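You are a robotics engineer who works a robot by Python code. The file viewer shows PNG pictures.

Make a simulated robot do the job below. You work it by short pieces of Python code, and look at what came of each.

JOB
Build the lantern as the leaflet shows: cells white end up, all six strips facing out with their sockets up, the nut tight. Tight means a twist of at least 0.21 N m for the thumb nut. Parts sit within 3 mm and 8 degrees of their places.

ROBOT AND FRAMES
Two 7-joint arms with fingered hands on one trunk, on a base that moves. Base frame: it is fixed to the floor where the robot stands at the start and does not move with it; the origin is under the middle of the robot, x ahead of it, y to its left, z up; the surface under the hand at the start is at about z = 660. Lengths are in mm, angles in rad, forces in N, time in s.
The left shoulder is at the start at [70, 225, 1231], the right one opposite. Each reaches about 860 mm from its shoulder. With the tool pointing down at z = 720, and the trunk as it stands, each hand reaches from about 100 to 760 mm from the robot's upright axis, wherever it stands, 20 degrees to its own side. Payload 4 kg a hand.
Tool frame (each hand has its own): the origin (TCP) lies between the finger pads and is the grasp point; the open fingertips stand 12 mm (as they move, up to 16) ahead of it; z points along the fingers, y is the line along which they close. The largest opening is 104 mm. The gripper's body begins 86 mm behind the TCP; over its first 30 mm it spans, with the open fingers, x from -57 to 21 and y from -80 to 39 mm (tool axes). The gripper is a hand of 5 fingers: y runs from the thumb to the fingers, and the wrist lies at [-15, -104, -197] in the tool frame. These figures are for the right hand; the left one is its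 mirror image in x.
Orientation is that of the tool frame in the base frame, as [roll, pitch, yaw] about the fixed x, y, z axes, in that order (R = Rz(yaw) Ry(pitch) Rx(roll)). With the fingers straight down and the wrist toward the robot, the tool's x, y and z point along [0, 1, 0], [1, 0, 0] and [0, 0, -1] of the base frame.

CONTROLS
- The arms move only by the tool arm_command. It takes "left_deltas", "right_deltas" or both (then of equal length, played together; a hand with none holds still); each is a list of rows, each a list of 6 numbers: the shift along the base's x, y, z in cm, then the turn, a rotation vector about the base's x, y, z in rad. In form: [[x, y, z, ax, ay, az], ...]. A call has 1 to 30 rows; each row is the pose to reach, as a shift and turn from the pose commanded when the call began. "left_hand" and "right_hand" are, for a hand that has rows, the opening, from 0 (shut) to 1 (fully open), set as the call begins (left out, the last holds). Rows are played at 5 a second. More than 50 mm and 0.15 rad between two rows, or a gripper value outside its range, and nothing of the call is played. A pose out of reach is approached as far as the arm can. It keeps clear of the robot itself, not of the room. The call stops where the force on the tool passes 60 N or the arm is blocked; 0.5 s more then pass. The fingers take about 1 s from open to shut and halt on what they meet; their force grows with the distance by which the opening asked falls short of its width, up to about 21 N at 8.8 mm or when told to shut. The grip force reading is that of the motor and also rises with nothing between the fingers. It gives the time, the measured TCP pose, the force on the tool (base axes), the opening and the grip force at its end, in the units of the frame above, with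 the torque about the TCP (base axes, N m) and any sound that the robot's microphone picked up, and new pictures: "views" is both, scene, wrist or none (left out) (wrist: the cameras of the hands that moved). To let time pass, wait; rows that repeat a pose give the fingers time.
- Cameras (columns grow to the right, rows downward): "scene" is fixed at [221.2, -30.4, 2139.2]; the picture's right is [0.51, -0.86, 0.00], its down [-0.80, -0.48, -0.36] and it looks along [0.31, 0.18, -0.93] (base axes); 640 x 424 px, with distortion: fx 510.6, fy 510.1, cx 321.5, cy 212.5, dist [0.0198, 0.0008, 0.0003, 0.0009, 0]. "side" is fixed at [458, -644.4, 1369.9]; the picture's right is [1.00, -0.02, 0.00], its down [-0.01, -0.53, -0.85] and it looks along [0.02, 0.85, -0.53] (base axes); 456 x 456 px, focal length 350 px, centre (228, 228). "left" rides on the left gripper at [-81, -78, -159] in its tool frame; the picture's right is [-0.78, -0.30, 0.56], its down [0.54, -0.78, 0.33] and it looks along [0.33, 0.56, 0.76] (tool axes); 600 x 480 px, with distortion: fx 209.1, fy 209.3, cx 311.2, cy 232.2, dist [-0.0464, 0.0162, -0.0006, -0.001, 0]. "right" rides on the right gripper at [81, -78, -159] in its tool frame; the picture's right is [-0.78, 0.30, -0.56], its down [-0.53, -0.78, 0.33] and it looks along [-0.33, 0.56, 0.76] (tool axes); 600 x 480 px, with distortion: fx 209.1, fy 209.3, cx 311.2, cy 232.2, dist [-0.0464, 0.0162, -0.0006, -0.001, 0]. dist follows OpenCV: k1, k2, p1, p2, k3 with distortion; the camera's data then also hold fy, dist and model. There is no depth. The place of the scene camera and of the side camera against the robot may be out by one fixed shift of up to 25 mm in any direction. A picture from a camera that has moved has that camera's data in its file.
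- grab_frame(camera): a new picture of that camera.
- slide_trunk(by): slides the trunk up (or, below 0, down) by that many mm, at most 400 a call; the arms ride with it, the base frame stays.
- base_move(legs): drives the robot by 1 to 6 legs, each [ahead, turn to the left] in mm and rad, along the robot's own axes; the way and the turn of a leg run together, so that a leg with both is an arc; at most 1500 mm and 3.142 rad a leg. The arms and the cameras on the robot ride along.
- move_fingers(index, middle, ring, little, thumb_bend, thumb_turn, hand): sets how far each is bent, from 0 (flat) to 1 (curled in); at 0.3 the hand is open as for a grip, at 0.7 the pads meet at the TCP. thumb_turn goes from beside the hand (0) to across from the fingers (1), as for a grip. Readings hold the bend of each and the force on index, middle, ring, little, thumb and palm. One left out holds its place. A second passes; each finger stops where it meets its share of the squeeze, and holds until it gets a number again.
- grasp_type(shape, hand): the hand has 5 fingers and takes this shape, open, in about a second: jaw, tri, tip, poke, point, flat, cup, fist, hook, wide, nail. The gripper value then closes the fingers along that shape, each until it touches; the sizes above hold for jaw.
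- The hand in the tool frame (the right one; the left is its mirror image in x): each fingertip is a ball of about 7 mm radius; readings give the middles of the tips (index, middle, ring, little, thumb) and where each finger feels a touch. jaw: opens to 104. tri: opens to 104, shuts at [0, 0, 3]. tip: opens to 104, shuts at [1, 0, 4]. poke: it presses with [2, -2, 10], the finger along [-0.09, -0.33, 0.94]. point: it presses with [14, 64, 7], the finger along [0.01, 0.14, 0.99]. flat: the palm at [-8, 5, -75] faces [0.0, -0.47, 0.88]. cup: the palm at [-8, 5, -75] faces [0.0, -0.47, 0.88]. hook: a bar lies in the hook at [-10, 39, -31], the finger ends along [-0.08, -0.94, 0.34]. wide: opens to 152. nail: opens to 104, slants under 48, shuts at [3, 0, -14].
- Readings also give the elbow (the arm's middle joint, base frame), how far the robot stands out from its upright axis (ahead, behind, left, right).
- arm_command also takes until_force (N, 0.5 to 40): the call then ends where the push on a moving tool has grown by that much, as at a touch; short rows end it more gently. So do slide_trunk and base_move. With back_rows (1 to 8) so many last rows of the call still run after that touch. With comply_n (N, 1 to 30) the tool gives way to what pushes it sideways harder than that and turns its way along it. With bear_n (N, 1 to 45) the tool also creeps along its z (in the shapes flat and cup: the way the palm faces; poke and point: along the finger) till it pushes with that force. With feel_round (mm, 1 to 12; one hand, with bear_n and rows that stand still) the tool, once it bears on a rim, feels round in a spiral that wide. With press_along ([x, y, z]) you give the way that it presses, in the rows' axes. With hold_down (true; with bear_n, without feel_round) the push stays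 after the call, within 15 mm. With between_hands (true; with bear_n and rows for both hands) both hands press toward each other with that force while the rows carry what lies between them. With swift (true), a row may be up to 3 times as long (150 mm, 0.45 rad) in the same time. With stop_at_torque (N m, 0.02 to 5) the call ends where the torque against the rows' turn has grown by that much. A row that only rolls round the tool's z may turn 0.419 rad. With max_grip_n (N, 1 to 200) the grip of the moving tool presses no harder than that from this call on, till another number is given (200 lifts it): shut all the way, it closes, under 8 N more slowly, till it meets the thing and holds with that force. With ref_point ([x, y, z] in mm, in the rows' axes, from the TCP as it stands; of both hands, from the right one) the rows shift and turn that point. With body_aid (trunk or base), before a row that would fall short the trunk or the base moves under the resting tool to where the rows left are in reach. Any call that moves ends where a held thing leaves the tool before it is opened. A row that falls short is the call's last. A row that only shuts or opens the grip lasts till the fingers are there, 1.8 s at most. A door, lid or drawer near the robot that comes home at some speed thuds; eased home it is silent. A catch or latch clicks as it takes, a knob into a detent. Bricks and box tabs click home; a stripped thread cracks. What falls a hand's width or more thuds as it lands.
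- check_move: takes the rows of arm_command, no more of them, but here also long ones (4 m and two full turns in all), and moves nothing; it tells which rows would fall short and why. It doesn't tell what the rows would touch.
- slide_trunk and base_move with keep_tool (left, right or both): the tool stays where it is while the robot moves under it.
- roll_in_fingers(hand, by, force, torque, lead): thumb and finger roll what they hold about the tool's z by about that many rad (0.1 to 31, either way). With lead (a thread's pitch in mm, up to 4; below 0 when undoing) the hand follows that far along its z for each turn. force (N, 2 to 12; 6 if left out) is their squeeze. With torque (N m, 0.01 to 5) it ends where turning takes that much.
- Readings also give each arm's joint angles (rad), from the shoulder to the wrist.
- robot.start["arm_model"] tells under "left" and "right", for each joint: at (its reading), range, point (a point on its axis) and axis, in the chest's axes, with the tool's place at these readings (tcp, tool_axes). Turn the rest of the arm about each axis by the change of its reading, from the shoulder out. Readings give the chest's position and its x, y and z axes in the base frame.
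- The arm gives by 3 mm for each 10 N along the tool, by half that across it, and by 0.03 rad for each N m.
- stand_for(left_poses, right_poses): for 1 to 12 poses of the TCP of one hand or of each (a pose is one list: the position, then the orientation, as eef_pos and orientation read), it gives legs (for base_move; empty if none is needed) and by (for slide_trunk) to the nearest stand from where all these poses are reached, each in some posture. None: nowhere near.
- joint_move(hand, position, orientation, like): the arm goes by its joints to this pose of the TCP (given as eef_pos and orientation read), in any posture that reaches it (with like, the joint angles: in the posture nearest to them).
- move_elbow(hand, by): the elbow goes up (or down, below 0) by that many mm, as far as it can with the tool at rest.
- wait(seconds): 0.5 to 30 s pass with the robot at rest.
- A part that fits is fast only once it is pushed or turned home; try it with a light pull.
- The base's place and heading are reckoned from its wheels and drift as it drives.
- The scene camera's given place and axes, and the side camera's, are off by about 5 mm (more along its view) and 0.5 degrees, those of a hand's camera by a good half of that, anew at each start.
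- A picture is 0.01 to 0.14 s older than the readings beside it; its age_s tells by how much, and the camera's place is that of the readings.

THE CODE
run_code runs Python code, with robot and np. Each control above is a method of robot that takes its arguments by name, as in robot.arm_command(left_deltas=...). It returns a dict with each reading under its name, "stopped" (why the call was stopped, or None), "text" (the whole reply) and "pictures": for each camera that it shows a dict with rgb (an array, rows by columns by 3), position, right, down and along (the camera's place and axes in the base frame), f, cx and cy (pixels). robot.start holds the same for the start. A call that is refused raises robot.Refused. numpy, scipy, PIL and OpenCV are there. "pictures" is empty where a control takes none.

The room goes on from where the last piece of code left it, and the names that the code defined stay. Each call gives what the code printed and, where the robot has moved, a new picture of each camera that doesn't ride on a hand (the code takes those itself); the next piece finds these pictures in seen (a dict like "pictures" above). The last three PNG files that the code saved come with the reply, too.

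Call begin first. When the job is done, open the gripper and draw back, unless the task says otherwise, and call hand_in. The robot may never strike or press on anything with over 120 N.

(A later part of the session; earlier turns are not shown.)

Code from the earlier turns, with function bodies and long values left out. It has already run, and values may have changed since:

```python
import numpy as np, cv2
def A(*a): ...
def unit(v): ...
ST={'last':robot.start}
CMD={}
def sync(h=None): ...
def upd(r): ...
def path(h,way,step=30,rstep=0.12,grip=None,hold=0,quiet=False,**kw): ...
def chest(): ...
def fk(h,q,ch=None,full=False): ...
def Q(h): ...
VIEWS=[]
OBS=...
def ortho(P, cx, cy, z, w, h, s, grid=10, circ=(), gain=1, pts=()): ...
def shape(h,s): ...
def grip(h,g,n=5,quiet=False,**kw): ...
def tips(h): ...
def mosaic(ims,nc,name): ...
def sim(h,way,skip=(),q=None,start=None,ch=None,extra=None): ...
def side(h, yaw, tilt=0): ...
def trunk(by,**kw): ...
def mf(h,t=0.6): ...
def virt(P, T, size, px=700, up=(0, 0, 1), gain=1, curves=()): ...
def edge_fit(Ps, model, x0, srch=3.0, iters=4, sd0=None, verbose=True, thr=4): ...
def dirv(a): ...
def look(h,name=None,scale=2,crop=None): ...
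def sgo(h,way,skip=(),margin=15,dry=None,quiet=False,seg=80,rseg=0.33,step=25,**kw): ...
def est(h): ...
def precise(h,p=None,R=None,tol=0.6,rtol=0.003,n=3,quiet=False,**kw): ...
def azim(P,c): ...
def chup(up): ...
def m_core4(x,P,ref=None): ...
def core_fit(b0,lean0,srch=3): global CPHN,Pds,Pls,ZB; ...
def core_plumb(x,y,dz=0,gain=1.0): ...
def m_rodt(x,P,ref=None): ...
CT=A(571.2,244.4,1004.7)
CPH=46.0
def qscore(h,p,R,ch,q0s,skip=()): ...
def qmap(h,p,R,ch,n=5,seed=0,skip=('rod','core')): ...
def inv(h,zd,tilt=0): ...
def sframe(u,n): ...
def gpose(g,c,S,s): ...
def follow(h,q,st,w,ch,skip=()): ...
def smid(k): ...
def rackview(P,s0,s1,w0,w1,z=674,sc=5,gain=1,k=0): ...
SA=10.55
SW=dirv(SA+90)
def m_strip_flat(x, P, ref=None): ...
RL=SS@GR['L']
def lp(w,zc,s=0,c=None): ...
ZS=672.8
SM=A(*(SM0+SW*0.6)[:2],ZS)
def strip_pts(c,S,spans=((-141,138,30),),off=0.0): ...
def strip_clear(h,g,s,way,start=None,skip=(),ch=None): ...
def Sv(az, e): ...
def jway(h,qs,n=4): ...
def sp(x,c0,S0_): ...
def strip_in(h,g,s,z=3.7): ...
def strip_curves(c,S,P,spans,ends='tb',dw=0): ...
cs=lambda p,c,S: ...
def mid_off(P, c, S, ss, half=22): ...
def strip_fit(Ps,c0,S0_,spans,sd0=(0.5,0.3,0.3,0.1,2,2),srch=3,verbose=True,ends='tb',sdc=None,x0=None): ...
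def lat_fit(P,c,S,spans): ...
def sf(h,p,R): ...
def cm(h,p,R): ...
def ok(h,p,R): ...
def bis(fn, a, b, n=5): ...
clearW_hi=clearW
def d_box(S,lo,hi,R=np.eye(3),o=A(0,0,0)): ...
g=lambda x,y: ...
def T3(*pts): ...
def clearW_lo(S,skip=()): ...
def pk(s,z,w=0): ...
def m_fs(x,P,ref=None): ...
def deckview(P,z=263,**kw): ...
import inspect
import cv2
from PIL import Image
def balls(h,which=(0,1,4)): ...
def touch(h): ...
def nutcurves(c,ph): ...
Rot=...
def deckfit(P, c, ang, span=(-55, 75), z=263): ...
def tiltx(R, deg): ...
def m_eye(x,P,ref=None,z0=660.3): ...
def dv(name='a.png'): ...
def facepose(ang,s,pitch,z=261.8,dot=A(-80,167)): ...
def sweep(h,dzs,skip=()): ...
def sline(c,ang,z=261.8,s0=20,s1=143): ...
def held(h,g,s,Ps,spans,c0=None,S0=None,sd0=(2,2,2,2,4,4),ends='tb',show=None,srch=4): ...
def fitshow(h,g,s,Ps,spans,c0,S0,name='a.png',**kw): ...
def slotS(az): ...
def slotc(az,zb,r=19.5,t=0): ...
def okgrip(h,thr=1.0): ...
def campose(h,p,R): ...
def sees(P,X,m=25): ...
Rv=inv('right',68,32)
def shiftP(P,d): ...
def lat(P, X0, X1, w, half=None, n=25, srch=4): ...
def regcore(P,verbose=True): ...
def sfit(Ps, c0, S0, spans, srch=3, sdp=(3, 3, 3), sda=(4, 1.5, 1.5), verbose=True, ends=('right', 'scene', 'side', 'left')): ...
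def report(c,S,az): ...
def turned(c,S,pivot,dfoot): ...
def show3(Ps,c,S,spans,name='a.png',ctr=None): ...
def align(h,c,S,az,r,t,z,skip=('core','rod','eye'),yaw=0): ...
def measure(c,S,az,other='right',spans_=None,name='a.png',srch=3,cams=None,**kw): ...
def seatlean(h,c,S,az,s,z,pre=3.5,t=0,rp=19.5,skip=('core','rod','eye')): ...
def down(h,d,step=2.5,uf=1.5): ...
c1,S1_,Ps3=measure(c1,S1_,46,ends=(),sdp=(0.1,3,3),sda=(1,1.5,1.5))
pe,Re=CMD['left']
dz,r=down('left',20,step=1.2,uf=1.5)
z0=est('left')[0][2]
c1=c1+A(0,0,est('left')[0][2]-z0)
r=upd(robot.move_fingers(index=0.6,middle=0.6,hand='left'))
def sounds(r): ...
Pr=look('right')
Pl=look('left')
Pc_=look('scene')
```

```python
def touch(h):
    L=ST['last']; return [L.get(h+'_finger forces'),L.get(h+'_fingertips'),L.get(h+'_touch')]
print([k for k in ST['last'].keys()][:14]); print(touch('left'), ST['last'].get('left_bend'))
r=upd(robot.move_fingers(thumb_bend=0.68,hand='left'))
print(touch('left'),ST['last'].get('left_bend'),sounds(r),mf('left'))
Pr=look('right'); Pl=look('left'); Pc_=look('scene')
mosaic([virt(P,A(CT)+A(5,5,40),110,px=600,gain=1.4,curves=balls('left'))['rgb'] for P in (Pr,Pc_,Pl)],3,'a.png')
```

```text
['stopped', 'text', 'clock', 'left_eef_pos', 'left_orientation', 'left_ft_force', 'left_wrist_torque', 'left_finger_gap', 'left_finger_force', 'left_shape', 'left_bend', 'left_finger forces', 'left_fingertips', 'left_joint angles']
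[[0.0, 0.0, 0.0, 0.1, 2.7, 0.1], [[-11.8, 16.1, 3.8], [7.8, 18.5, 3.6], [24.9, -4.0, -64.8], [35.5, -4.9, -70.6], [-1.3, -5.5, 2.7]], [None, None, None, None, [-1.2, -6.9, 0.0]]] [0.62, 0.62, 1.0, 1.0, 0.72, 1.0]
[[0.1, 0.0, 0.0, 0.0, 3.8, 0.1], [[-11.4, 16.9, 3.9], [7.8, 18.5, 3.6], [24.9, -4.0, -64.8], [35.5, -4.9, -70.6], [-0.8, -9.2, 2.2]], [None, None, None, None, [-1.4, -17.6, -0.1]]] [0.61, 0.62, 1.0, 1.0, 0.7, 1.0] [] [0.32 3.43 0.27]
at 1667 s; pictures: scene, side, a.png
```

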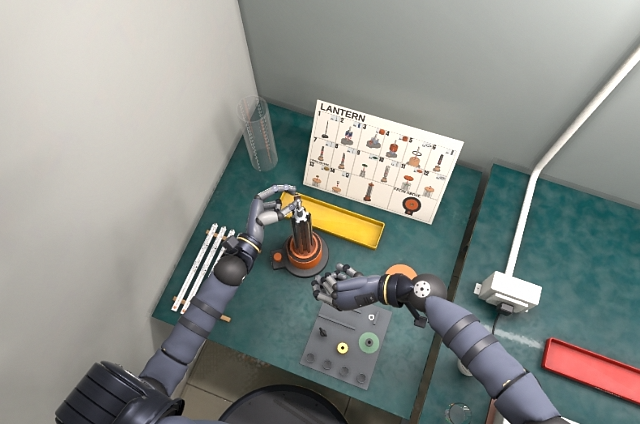

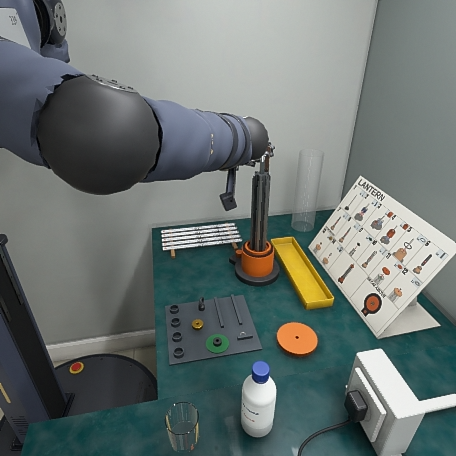

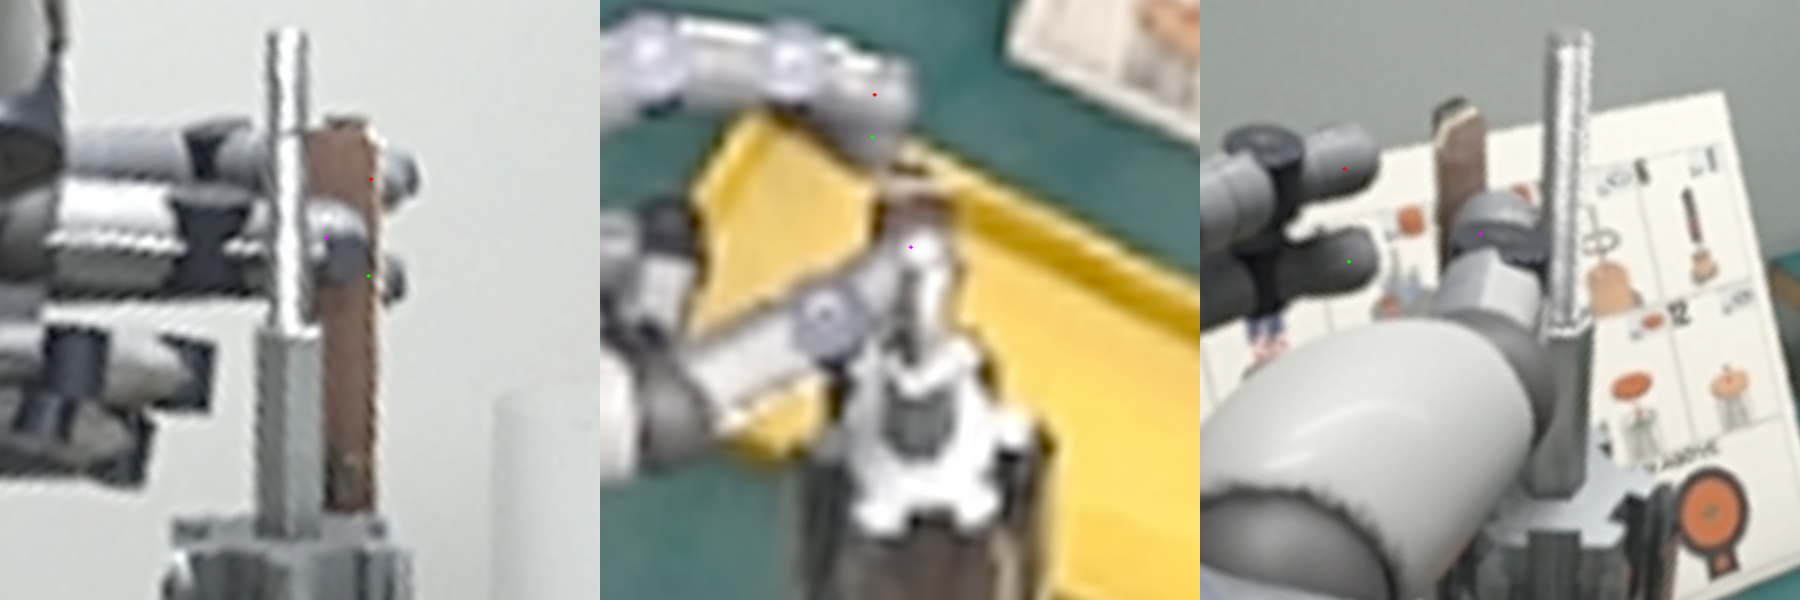

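```python
for k in range(3):
    pe,Re=CMD['left']; path('left',[(pe+dirv(55)*1.3,Re)],step=0.7,hold=3,quiet=True)
    f=mf('left'); print(f,est('left')[0].round(1),touch('left')[0],touch('left')[2])
    if f[:2]@dirv(55)[:2]<0.6: break
Pr=look('right'); Pl=look('left'); Pc_=look('scene')
mosaic([virt(P,A(CT)+A(5,5,40),110,px=600,gain=1.4,curves=balls('left')+[np.vstack(m_core4(np.r_[CT,CPH],P))[::2]])['rgb'] for P in (Pr,Pc_,Pl)],3,'a.png')
```

```text
[1.41 2.54 0.03] [ 584.9  260.8 1054.1] [0.1, 0.1, 0.0, 0.0, 1.9, 0.1] [None, None, None, None, [0.0, -17.3, -0.2]]
[0.88 1.24 0.39] [ 585.5  262.1 1054. ] [0.1, 0.1, 0.0, 0.0, 3.1, 0.0] [None, None, None, None, [0.3, -18.8, -0.2]]
[-1.1  -0.09  0.37] [ 586.3  261.7 1053.9] [0.0, 0.0, 0.0, 0.0, 1.6, 0.1] [None, None, None, None, [-0.6, -12.5, 2.4]]
at 1673 s; pictures: scene, side, a.png
```

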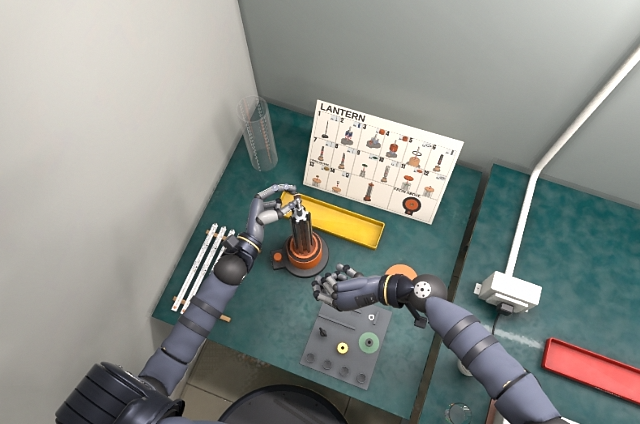

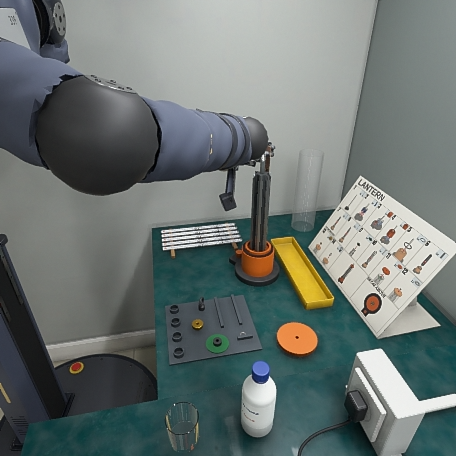

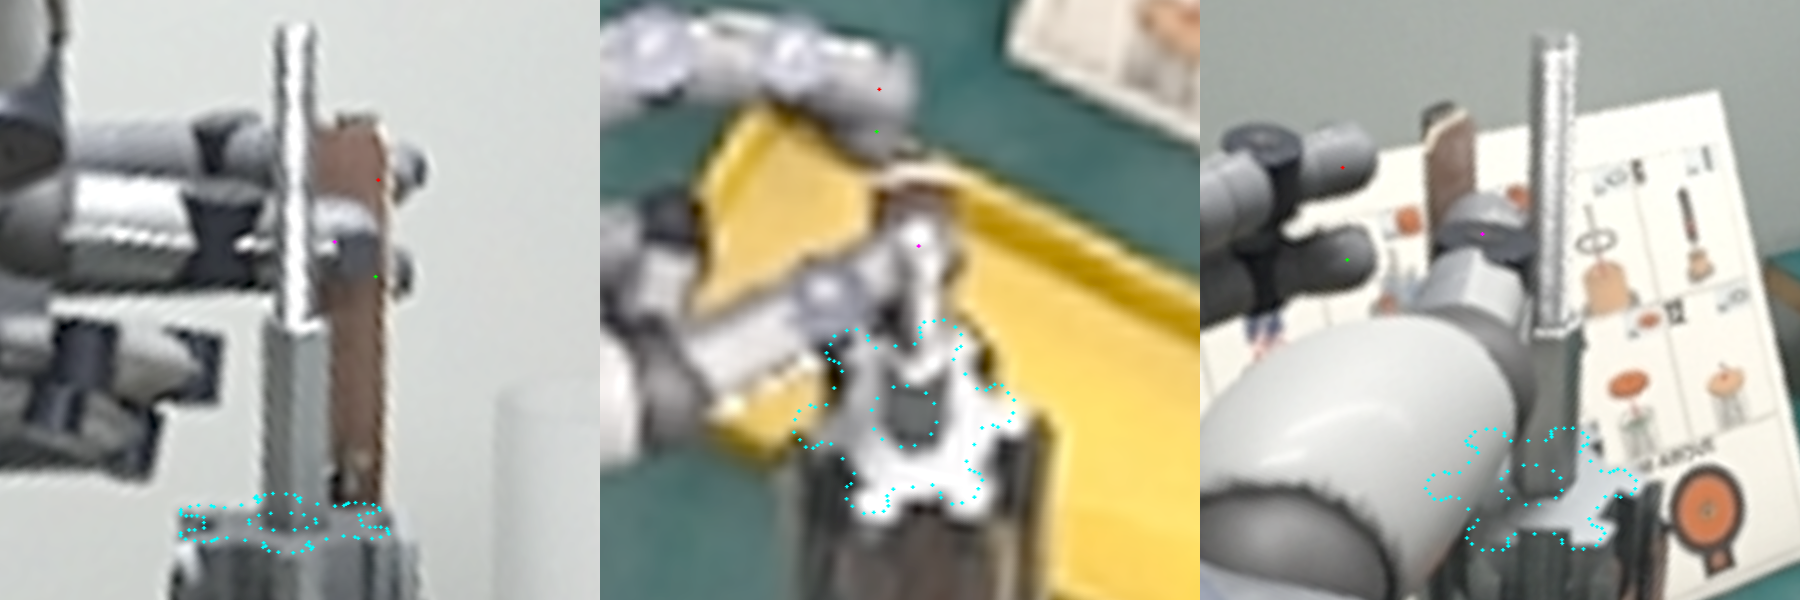

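```python
for k in range(8):
    pe,Re=CMD['left']; r=path('left',[(pe+dirv(161)*1.8,Re)],step=0.9,hold=3,quiet=True)
    t=touch('left'); s_=sounds(r); f=mf('left'); print(f,est('left')[0].round(1),t[0],t[2],s_)
    if t[0][4]<0.3 or np.linalg.norm(f)>2.5: break
Pr=look('right'); Pl=look('left'); Pc_=look('scene')
mosaic([virt(P,A(CT)+A(5,5,40),110,px=600,gain=1.4,curves=balls('left')+[np.vstack(m_core4(np.r_[CT,CPH],P))[::2]])['rgb'] for P in (Pr,Pc_,Pl)],3,'a.png')
```

```text
[-0.33 -0.85 -0.29] [ 585.4  263.  1053.8] [0.0, 0.1, 0.0, 0.0, 0.6, 0.1] [None, None, None, None, [1.2, -12.6, 2.7]] []
[-1.23 -0.97 -0.07] [ 583.2  263.2 1053.9] [0.1, 0.1, 0.1, 0.0, 1.1, 0.0] [None, None, None, None, [0.6, -16.1, 3.5]] []
[-0.45 -0.09 -0.27] [ 582.5  264.7 1053.8] [0.0, 0.0, 0.1, 0.0, 0.1, 0.0] [None, None, None, None, [0.5, -3.8, 4.7]] []
at 1680 s; pictures: scene, side, a.png
```

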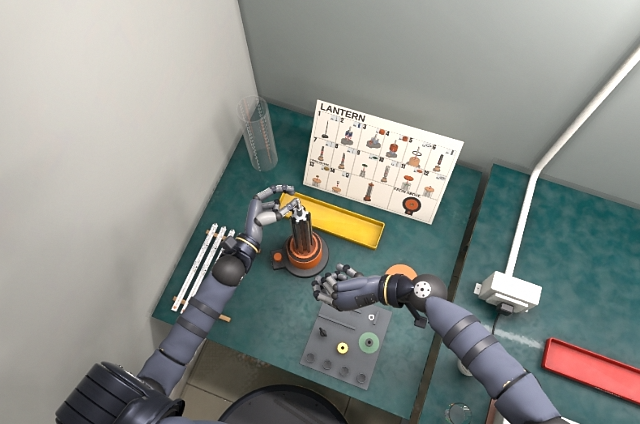

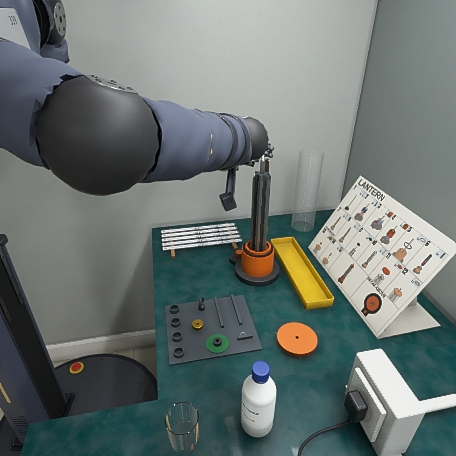

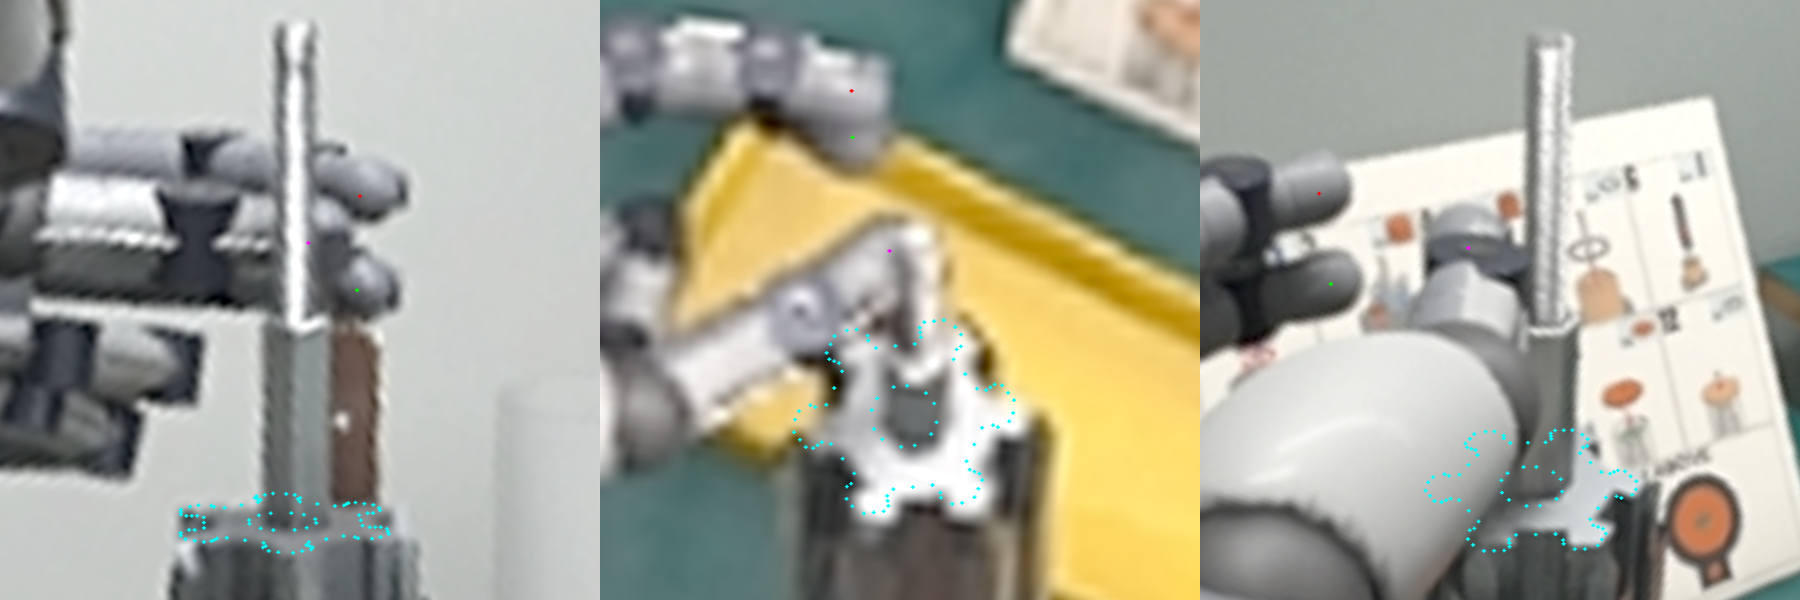

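```python
pe,Re=CMD['left']
r=path('left',[(pe+dirv(140)*8+A(0,0,3),Re),(pe+dirv(138)*45+A(0,0,10),Re)],step=3,hold=1,until_force=3)
pe,Re=CMD['left']
sgo('left',[(A(500,310,1130),side('left',-44,10))],step=15,seg=50)
shape('left','tri'); grip('left',0.21,n=5,max_grip_n=6,quiet=True)
sgo('right',[(A(474,215,1112),Rv)],step=25,dry=(Q('right'),CMD['right'],None))
```

```text
L t=1684 p [548.7, 294.3, 1063.9] F [-0.6, 1.1, 0.5] T [-0.01, 0.0, -0.03] gap 15.6 grip 0.0 ff [0.0, 0.0, 0.0, 0.0, 0.0, 0.0]  
L t=1687 p [499.5, 309.9, 1126.3] F [-0.2, -0.3, -0.7] T [-0.01, -0.01, -0.02] gap 15.6 grip 0.1 ff [0.0, 0.0, 0.0, 0.0, 0.0, 0.0]  
  q [-0.356  0.398  0.29   2.142  0.784 -0.438  1.178] elbow [-16.8, 360.5, 1080.3] out [554.0, 270.0, 427.0, 429.0] chest z 1368.7 clear (np.float64(72.12808793887592), 'lwall')
dry [ 474.  215. 1112.] (52.3, 'arm') 0 elbow moves [] [ 1.36  0.13 -1.72  1.33 -0.6   0.68  0.57] elbow [ 392. -250. 1298.] arm/body 209 227
at 1691 s; pictures: scene, side
```

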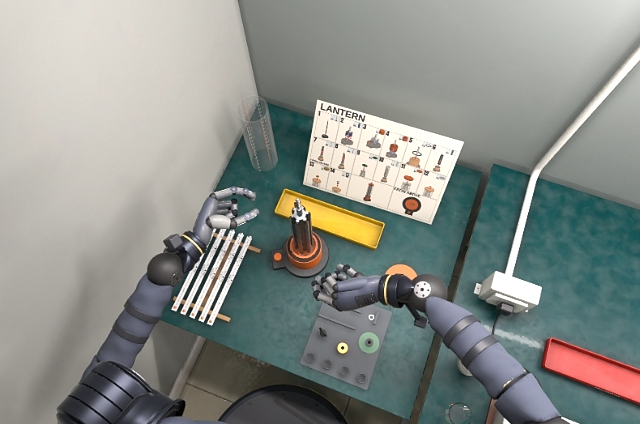

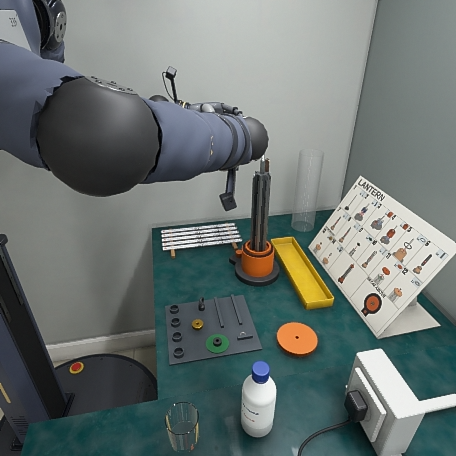

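```python
Pr=look('right'); Pl=look('left'); Pc_=look('scene'); Ps_=look('side')
def fitcore(Ps,x0=None):
    x0=np.r_[CT,CPH] if x0 is None else x0
    return edge_fit([dict(p,nomask=1) for p in Ps],m_core4,x0,srch=2.5,sd0=(3,3,0.3,3))
xc=fitcore([Pc_]); xc2=fitcore([Ps3[2]])
print('scene now vs before',(xc-xc2).round(2))
for nm,P in (('now',Ps_),('before',Ps3[1])):
    Pq=dict(P,position=Ps_['position'])
    print(nm,[round(lat(Pq,A(CT)+A(0,0,z0),A(CT)+A(0,0,z0+30),24.7,srch=3)[0],2) for z0 in (-60,-130,-200)], round(lat(Pq,A(571.6,243.6,700),A(571.6,243.6,745),50,srch=3)[0],2))
mosaic([virt(P,A(CT)+A(0,0,20),110,px=600,gain=1.4,curves=[np.vstack(m_core4(np.r_[CT,CPH],P))[::2]])['rgb'] for P in (Pr,Pc_,Pl)],3,'a.png')
```

```text
fit [ 571.46  241.6  1004.69   44.25] n 179 med px 0.22
fit [ 570.82  244.57 1004.69   45.91] n 178 med px 0.02
scene now vs before [ 0.64 -2.97 -0.   -1.66]
now [np.float64(-0.0), np.float64(0.64), np.float64(1.2)] 0.1
before [np.float64(-0.65), np.float64(-0.81), np.float64(-0.47)] -0.17
at 1691 s; pictures: a.png
```

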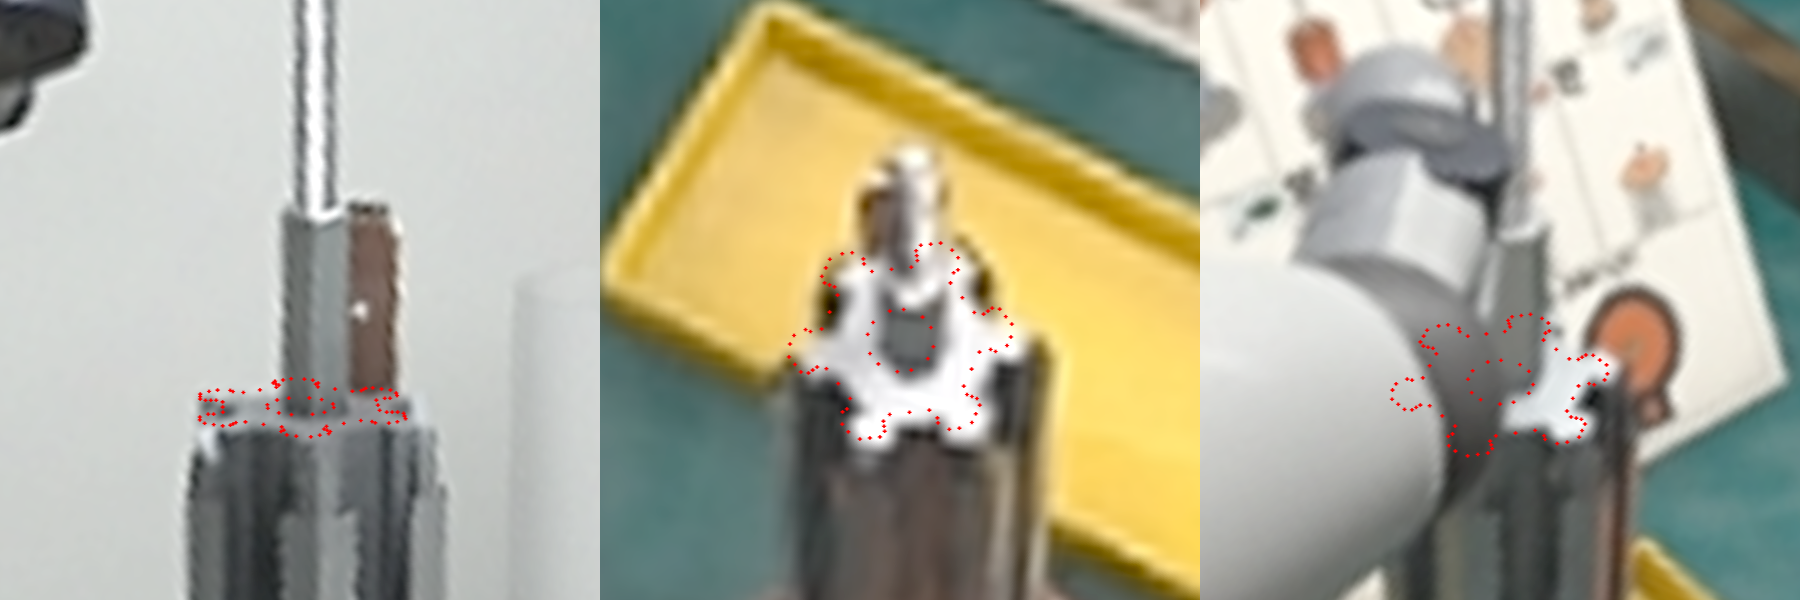

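```python
old=[v for v in VIEWS if v.get('h')=='scene' and 'rgb' in v]
print([v['id'] for v in old][-12:])
olds=[v for v in VIEWS if v.get('h')=='side' and 'rgb' in v]; print([v['id'] for v in olds][-30:])
Po=Ps3[2]; Pso=Ps3[1]
def pshift(Pa,Pb,X,size=40):
    a=virt(dict(Pa,position=Pb['position']),X,size,px=160)['rgb'].astype(np.float32).mean(2); b=virt(Pb,X,size,px=160)['rgb'].astype(np.float32).mean(2)
    W=np.eye(2,3,dtype=np.float32)
    try: cc,W=cv2.findTransformECC(a,b,W,cv2.MOTION_TRANSLATION,(3,60,1e-5),None,3)
    except Exception as e: return None
    return (W[:,2]*size/160).round(2), round(cc,2)
for nm,X,sz in (('knob',A(515.6,302.9,695),50),('base right',A(571,180,675),40),('housing L',A(560,285,755),36),('core top',A(CT),50)):
    print(nm,'scene',pshift(Po,Pc_,X,sz),'side',pshift(Pso,Ps_,X,sz))
ims=[virt(P,A(560,255,720),220,px=700,gain=1.3)['rgb'] for P in (dict(Pso,position=Ps_['position']),Ps_)]
mosaic(ims,2,'a.png')
```

```text
[414, 417, 420, 423, 426, 433, 436, 439, 442, 445, 448, 451]
[29, 33, 38, 40, 58, 397, 400, 402, 404, 406, 408, 410, 413, 416, 419, 422, 425, 428, 431, 452]
knob scene None side (array([0.35, 0.73], dtype=float32), 0.96)
base right scene None side (array([-0.02,  2.27], dtype=float32), 0.97)
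housing L scene None side (array([0.31, 2.06], dtype=float32), 0.96)
core top scene (array([2.39, 1.37], dtype=float32), 0.96) side (array([0.33, 1.01], dtype=float32), 0.98)
at 1691 s; pictures: a.png
```

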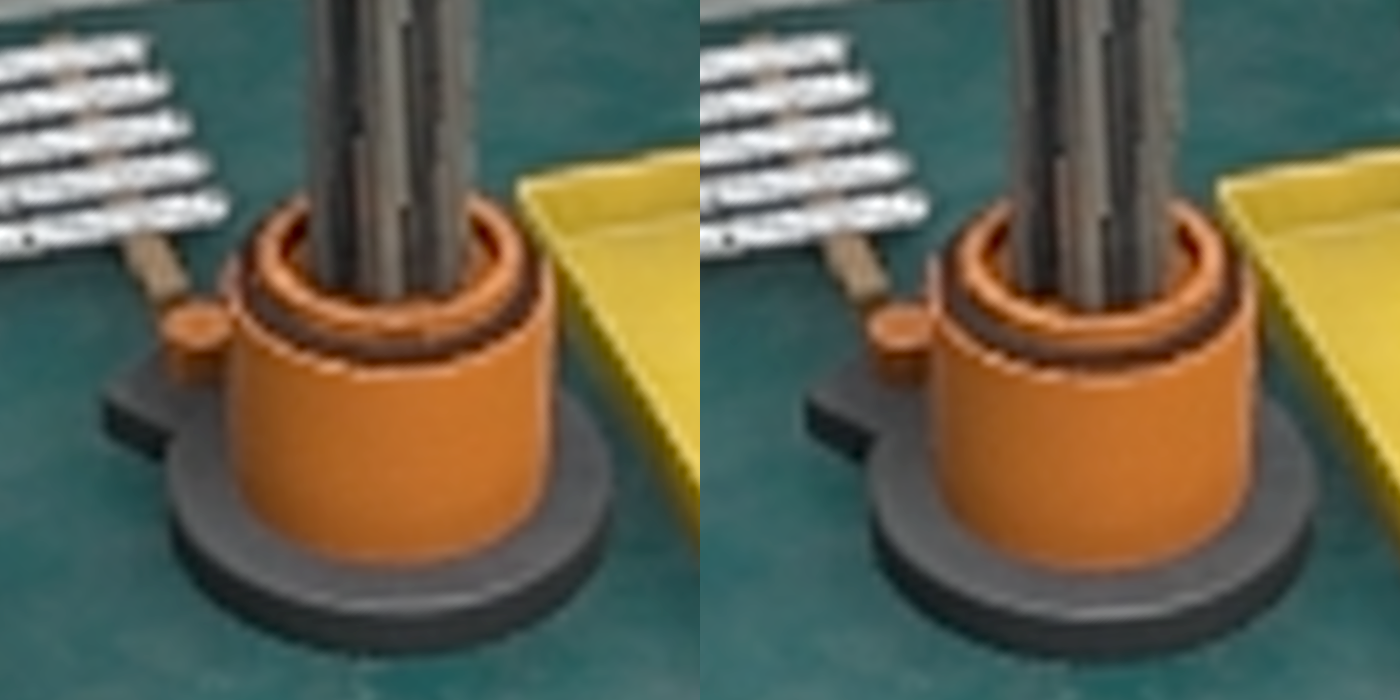

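```python
CT=A(CT)+A(0.6,-3.0,0); CPH=44.3
for k in ('rod','base','housing','lip','core'):
    c,r_,z=OBS[k]; OBS[k]=(A(c[0]+0.5,c[1]-3.0),r_,z)
OBS['tops']=(A(CT[0],CT[1]),24,1045)
print(lp(0,ZS,0)[0].round(1), lp(5,ZS+5,10,smid(1))[0].round(1), smid(1), SM, np.abs(RL-side('left',SA,90)).max(), SW.round(2))
Pc_=look('scene')
Image.fromarray(ortho(Pc_,380,200,662,500,400,2.2,grid=20,gain=1.2)).save('a.png')
```

```text
[398.4 358.6 676.3] [402.4 393.3 681.3] [393.464 386.559 673.2  ] [398.39 358.59 672.8 ] 2.2204460492503128e-16 [-0.18  0.98  0.  ]
at 1691 s; pictures: a.png
```

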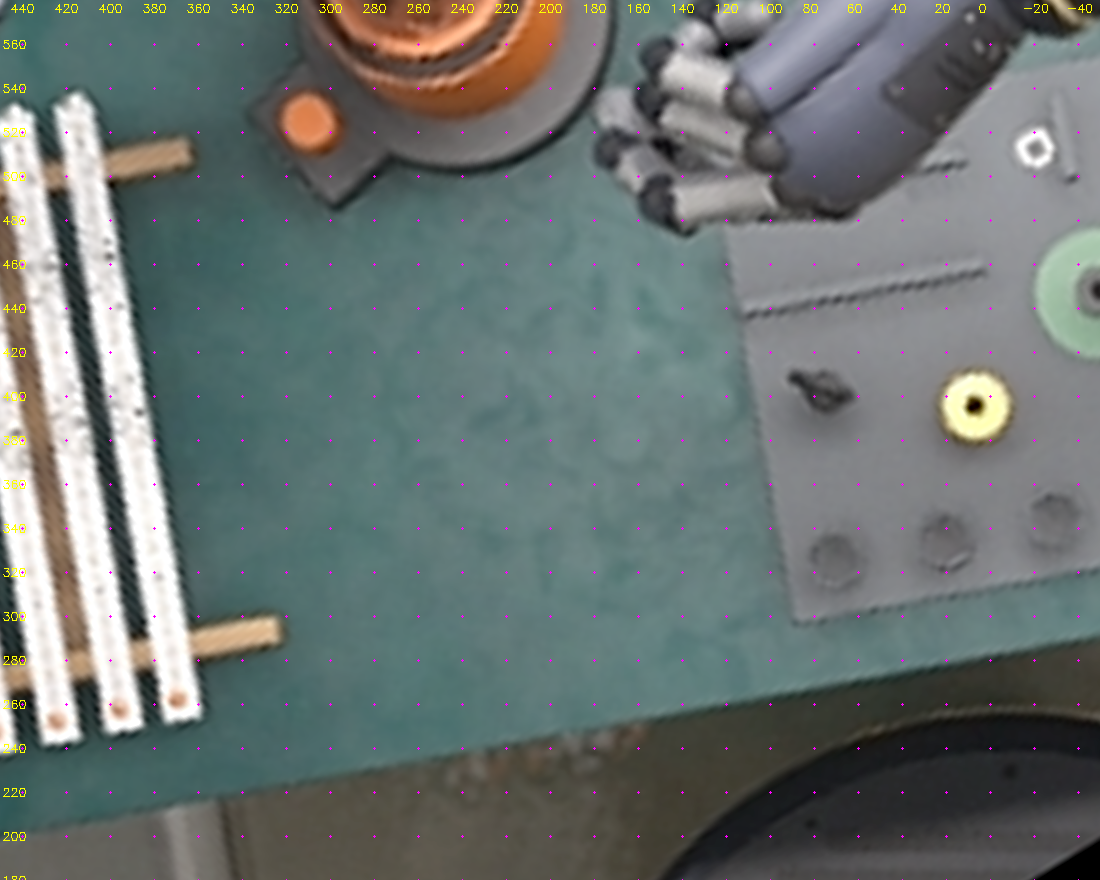

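```python
clearW=clearW_lo
def edgeS(az): return sframe(dirv(az),A(0,0,1))
def rpose(c,az,s,pitch):
    S=edgeS(az); p,R=gpose('I_face',c,S,s); ax=np.cross(R[:,2],A(0,0,-1.))
    R2=Rot.from_rotvec(unit(ax)*np.radians(pitch)).as_matrix()@R
    return A(c)+S[:,0]*s-R2[:,2]*3.7,R2
for cz in (1250,1320):
    ch=chup(cz-chest()[0][2]); dz=cz-chest()[0][2]
    stL=(CMD['left'][0]+A(0,0,dz),CMD['left'][1])
    p1,R1=lp(0,ZS,0,smid(1))
    r0=sgo('left',[(A(440,330,900),side('left',-20,50)),(p1+A(0,0,60),R1)],skip=('eye',),dry=(Q('left'),stL,ch))
    for az in (190,205):
        cE=A(249,150,661)+dirv(az+180)*70
        wayT=[(A(360,300,760),side('left',-40,90)),(A(350,220,760),side('left',-100,90)),(cE+A(0,0,80),side('left',az,90)),(cE+A(0,0,12),side('left',az,90))]
        print(cz,az); r1=sgo('left',wayT,skip=('table','slab'),dry=(r0[0],r0[1],ch)); print(strip_clear('left','L',0,wayT[:3],start=r0[1],ch=ch))
        p,R=rpose(cE,az,115,15); print(p.round(),R.round(2).tolist())
        print(qmap('right',p,R,ch,n=8,skip=('table','slab','apron')))
```

```text
dry [393. 387. 736.] (60.0, 'slab') 0.0 elbow moves [9] [ 0.01  0.    0.17  1.67 -0.65 -1.67  1.52] elbow [ 92. 229. 920.] arm/body 103 41
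1250 190
dry [318. 162. 673.] (-3.3, 'slab') 0 elbow moves [-15, -15, -15, -7] [-0.21  0.42 -0.28  1.7   0.97 -1.13 -1.29] elbow [ 26. 353. 949.] arm/body 84 141
(23.5, 'housing')
[205. 139. 662.] [[0.98, 0.04, -0.17], [0.17, -0.25, 0.95], [-0.0, -0.97, -0.26]]
(np.float64(22.076025805886488), array([ 0.657,  0.218, -2.044,  1.466, -2.629,  0.374,  0.082]))
1250 205
dry [312. 180. 673.] (-3.3, 'slab') 0 elbow moves [-15, -15, -15, -7] [-0.33  0.39 -0.18  1.76  0.9  -1.   -1.12] elbow [-10. 348. 954.] arm/body 83 141
(23.5, 'housing')
[210. 128. 662.] [[0.91, 0.11, -0.41], [0.42, -0.23, 0.88], [0.0, -0.97, -0.26]]
(np.float64(-1.5672006493599913), array([ 0.992, -0.019, -2.506,  1.39 ,  0.586, -0.055, -2.828]))
dry [393. 387. 736.] (60.0, 'slab') 0 elbow moves [9, 10] [ 0.01  0.08  0.08  1.43 -0.56 -1.53  1.72] elbow [ 94. 253. 992.] arm/body 103 62
1320 190
dry [318. 162. 673.] (-3.3, 'slab') 0 elbow moves [-15, -15, -7, -7, -7] [-0.12  0.42 -0.42  1.41  1.08 -0.93 -1.44] elbow [  53.  351. 1015.] arm/body 90 153
(23.5, 'housing')
[205. 139. 662.] [[0.98, 0.04, -0.17], [0.17, -0.25, 0.95], [-0.0, -0.97, -0.26]]
(np.float64(22.095447238471834), array([ 0.698, -0.005, -2.389,  1.115, -0.324, -0.119, -1.944]))
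1320 205
dry [312. 180. 673.] (-3.3, 'slab') 0 elbow moves [-15, -15, -7, -15] [-0.25  0.36 -0.25  1.48  0.98 -0.85 -1.3 ] elbow [  12.  335. 1014.] arm/body 99 137
(23.5, 'housing')
[210. 128. 662.] [[0.91, 0.11, -0.41], [0.42, -0.23, 0.88], [0.0, -0.97, -0.26]]
(np.float64(-1.6477316458141065), array([ 0.506,  0.124, -1.846,  1.023, -1.618,  0.43 , -1.324]))
at 1691 s; pictures: none, as the robot has not moved
```

```python
clearW=clearW_hi
def ipose(az,z,tilt):
    R=inv('right',az+90,tilt); return A(CT[0],CT[1],z)+dirv(az)*19.5-R[:,2]*3.7,R
print(np.abs(ipose(284.3,1200,0)[1]-gpose('I_face',slotc(284.3,1000),slotS(284.3),117)[1]).max())
for cz in (1330,1420):
  ch=chup(cz-chest()[0][2])
  for az in (344.3,284.3,224.3):
    for tilt in (-15,0,20):
      p,R=ipose(az,1275,tilt)
      m,q=qmap('right',p,R,ch,n=6)
      if q is None: print(cz,az,tilt,'none'); continue
      out=[]
      st=(p,R)
      for z in (1200,1130,1062):
          w=ipose(az,z,tilt); mm,e,q2=sim('right',[w],('core','rod','tops','arm'),q=q,start=st,ch=ch); out.append((round(e,2),q2[5].round(2))); st=w; qq=q; q=q2
      print(cz,az,tilt,'%.0f'%m,out,q.round(2),fk('right',q,ch,True)[2][3].round())
```

```text
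1.2246467991473532e-16
1330 344.3 -15 63 [(0.0, np.float64(1.48)), (0.12, np.float64(1.4)), (0.14, np.float64(1.4))] [ 1.19 -0.17 -2.04  0.44  0.51  1.4  -0.72] [ 366. -151. 1202.]
1330 344.3 0 72 [(0.0, np.float64(1.26)), (0.0, np.float64(1.48)), (0.14, np.float64(1.29))] [ 1.15 -0.16 -1.56  0.44 -0.16  1.29 -0.35] [ 365. -155. 1198.]
1330 344.3 20 60 [(0.0, np.float64(1.27)), (0.0, np.float64(1.33)), (0.03, np.float64(1.39))] [ 1.26 -0.34 -1.62  0.13 -0.34  1.39 -0.04] [ 360.  -96. 1236.]
1330 284.3 -15 93 [(0.0, np.float64(-0.84)), (0.0, np.float64(-0.86)), (0.0, np.float64(-0.89))] [ 1.12 -0.05 -2.    1.23 -1.18 -0.89  0.78] [ 363. -192. 1180.]
1330 284.3 0 88 [(0.0, np.float64(-0.82)), (0.0, np.float64(-0.83)), (0.0, np.float64(-0.83))] [ 1.32 -0.05 -2.1   1.4  -0.76 -0.83  0.77] [ 386. -192. 1239.]
1330 284.3 20 88 [(0.0, np.float64(-0.76)), (0.0, np.float64(-0.66)), (0.0, np.float64(-0.54))] [ 0.91  0.05 -1.36  1.47  0.07 -0.54 -0.49] [ 334. -221. 1131.]
Traceback (most recent call last):
  File "code297", line 11, in <module>
    m,q=qmap('right',p,R,ch,n=6)
    ^^^
TypeError: cannot unpack non-iterable NoneType object
at 1691 s; pictures: none, as the robot has not moved
```

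```python
sgo('right',[(A(430,-60,1110),inv('right',70,20))],step=25)
p1,R1=lp(0,ZS,0,smid(1))
sgo('left',[(A(440,330,1000),side('left',-20,50))],step=25,seg=60)
r=trunk(1290-chest()[0][2]); sync('left'); sync('right')
sgo('left',[(p1+A(0,0,60),R1)],step=22,seg=60)
Pk=look('left')
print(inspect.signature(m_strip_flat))
mosaic([rackview(Pk,-150,150,-40,70,sc=4,gain=1.0,k=1)],1,'a.png')
```

```text
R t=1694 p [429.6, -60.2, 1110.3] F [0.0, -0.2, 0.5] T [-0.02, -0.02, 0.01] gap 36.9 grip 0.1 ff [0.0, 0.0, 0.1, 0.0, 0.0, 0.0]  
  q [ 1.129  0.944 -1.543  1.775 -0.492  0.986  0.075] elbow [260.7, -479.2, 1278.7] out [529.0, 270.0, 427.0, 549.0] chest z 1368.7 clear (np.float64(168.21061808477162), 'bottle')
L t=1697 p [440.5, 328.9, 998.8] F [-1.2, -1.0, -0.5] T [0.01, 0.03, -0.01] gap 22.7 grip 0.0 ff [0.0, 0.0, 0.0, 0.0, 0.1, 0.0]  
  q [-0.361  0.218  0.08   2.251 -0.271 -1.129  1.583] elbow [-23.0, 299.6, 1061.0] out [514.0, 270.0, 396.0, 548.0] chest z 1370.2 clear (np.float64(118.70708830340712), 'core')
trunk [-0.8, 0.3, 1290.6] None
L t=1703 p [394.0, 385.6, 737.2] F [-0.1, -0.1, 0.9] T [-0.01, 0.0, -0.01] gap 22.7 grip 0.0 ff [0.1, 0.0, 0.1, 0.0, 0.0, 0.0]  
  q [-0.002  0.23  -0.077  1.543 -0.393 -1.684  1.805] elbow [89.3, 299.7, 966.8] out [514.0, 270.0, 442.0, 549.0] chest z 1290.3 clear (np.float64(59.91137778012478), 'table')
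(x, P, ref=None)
at 1703 s; pictures: scene, side, a.png
```

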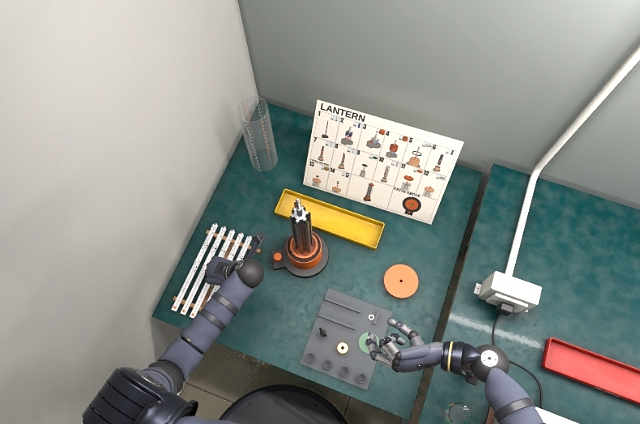

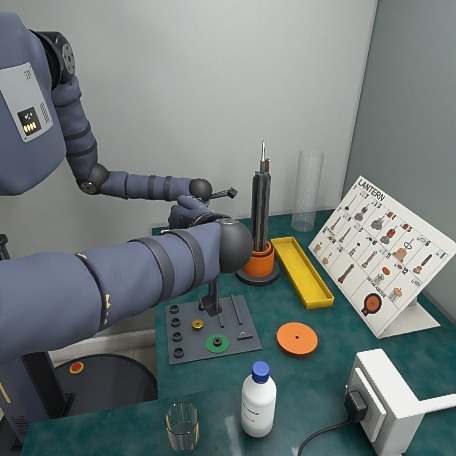

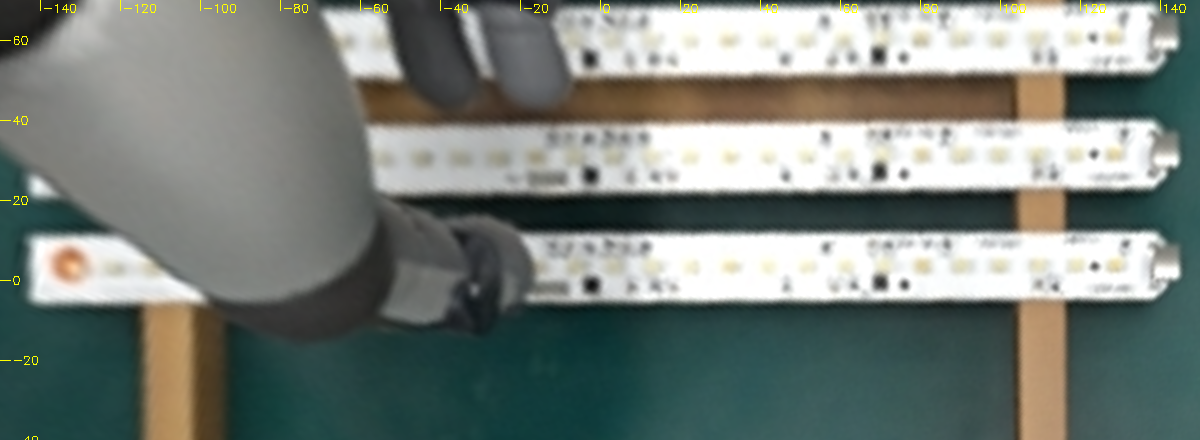

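```python
def rackw(P,k,w0=0,ss=((15,60),(70,130))):
    c=smid(k); out=[]
    for a,b in ss:
        X0=A(c[0],c[1],673.5)+SW*w0+dirv(SA)*a; X1=X0+dirv(SA)*(b-a)
        o,hw,e,g=lat(P,X0,X1,7.7,srch=3.5)
        X=(X0+X1)/2+e*o; d=X-P['position']; X=P['position']+d*(673.5-P['position'][2])/d[2]
        out.append(((a+b)/2,round(float((X-c)@SW),2),round(float(hw),1)))
    return out
print(rackw(Pk,1,3),rackw(Pk,2,2)); print(tips('left')[[0,1,4]])
w1=3.3; w2=31.0
T=tips('left'); fy=(T[0,1]+T[1,1])/2
p,R=lp((w1+w2)/2-fy,ZS+16,0,smid(1))
precise('left',p,R,skip=('table',))
Pk=look('left'); print(rackw(Pk,1,3),rackw(Pk,2,2)); 
b=balls('left'); print([(round(float((x-smid(1))@SW),1),round(float(x[2]-ZS),1)) for x in b])
mosaic([virt(Pk,smid(1)+SW*10,90,px=800,gain=1.2,curves=b)['rgb']],1,'a.png')
```

```text
[(37.5, 3.04, 8.0), (100.0, 2.74, 7.9)] [(37.5, 1.51, 7.7), (100.0, 1.47, 7.7)]
[[ -8.   17.5   4.3]
 [  9.1  17.4   4.3]
 [ -0.3 -18.5   3.6]]
precise left 2 [393.5 386.3 692.3] err [ 1.38 -0.22  0.51] [0.22 0.13 0.15]
[(37.5, 3.26, 7.7), (100.0, 3.04, 7.6)] [(37.5, 1.72, 7.2), (100.0, 1.79, 7.2)]
[(16.8, 15.8), (16.6, 15.8), (-19.2, 16.3)]
at 1706 s; pictures: scene, side, a.png
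```

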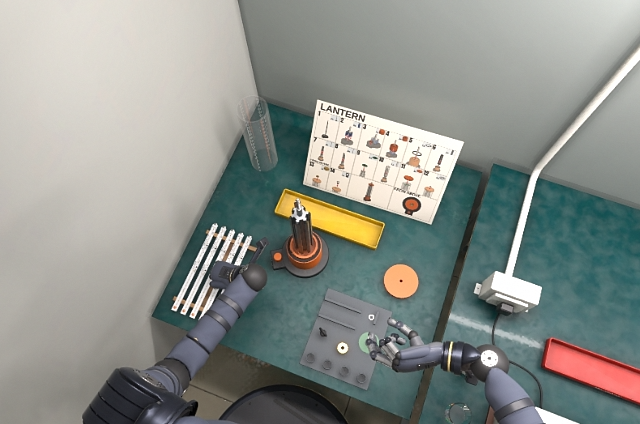

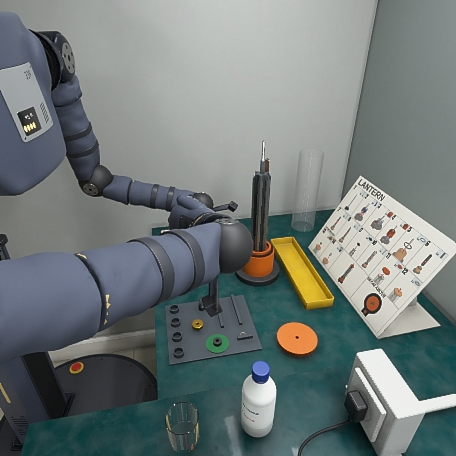

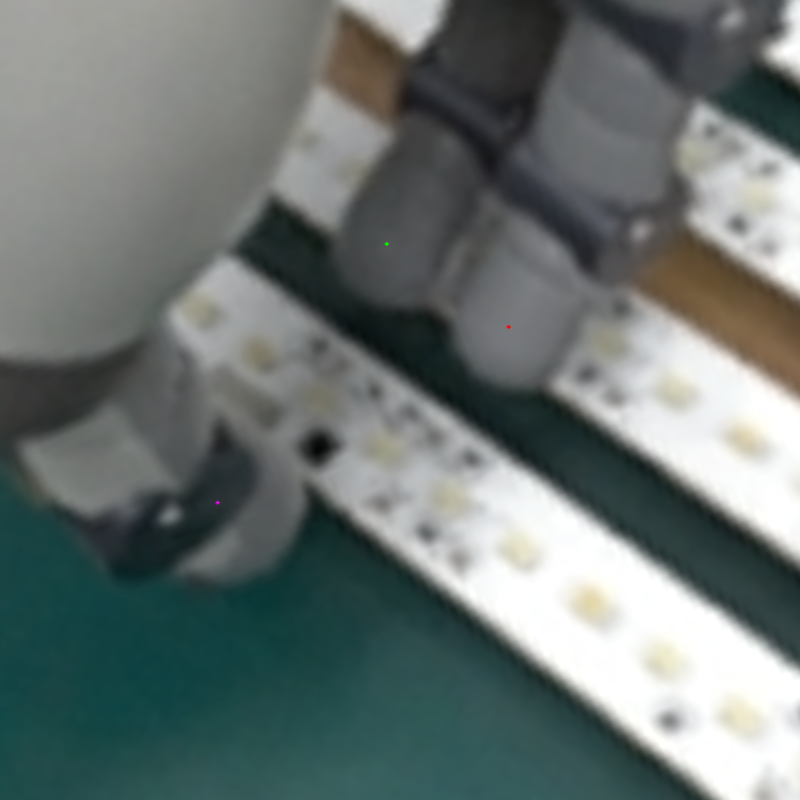

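```python
def bw(k=1): return [(round(float((x-smid(k))@SW),1),round(float(x[2]-ZS),1)) for x in balls('left')]
pe,Re=CMD['left']
r=path('left',[(pe+A(0,0,-10.6)-SW*0.4,Re)],step=1.5,hold=2,until_force=1.5); print(bw(),touch('left')[0])
pe,Re=CMD['left']
r=path('left',[(pe-SW*3+A(0,0,-0.7),Re),(pe-SW*12+A(0,0,-2.5),Re)],step=1.5,hold=2,until_force=2); print(bw(),touch('left')[0])
pe,Re=CMD['left']
r=path('left',[(pe+SW*3,Re)],step=1.5,hold=2,quiet=True)
Pk=look('left'); print(bw(),rackw(Pk,1,-8),rackw(Pk,2,2))
mosaic([rackview(Pk,-150,150,-40,70,sc=4,gain=1.0,k=1)],1,'a.png')
```

```text
L t=1708 p [395.9, 385.2, 682.3] F [0.4, 0.1, -0.2] T [0.02, -0.02, 0.0] gap 22.7 grip 0.0 ff [0.0, 0.3, 0.0, 0.0, 0.0, 0.0]  
[(15.9, 5.8), (15.8, 5.8), (-20.1, 6.3)] [0.0, 0.3, 0.0, 0.0, 0.0, 0.0]
L t=1710 p [398.1, 373.9, 679.6] F [0.5, 0.7, -0.8] T [0.0, -0.01, 0.02] gap 22.7 grip 0.1 ff [0.1, 0.1, 0.0, 0.1, 0.0, 0.1]  
[(4.8, 3.0), (4.7, 3.0), (-31.2, 3.6)] [0.1, 0.1, 0.0, 0.1, 0.0, 0.1]
[(7.7, 2.9), (7.6, 3.0), (-28.3, 3.5)] [(37.5, -8.92, 7.6), (100.0, -8.74, 7.5)] [(37.5, 2.5, 6.9), (100.0, 2.55, 6.9)]
at 1711 s; pictures: scene, side, a.png
```

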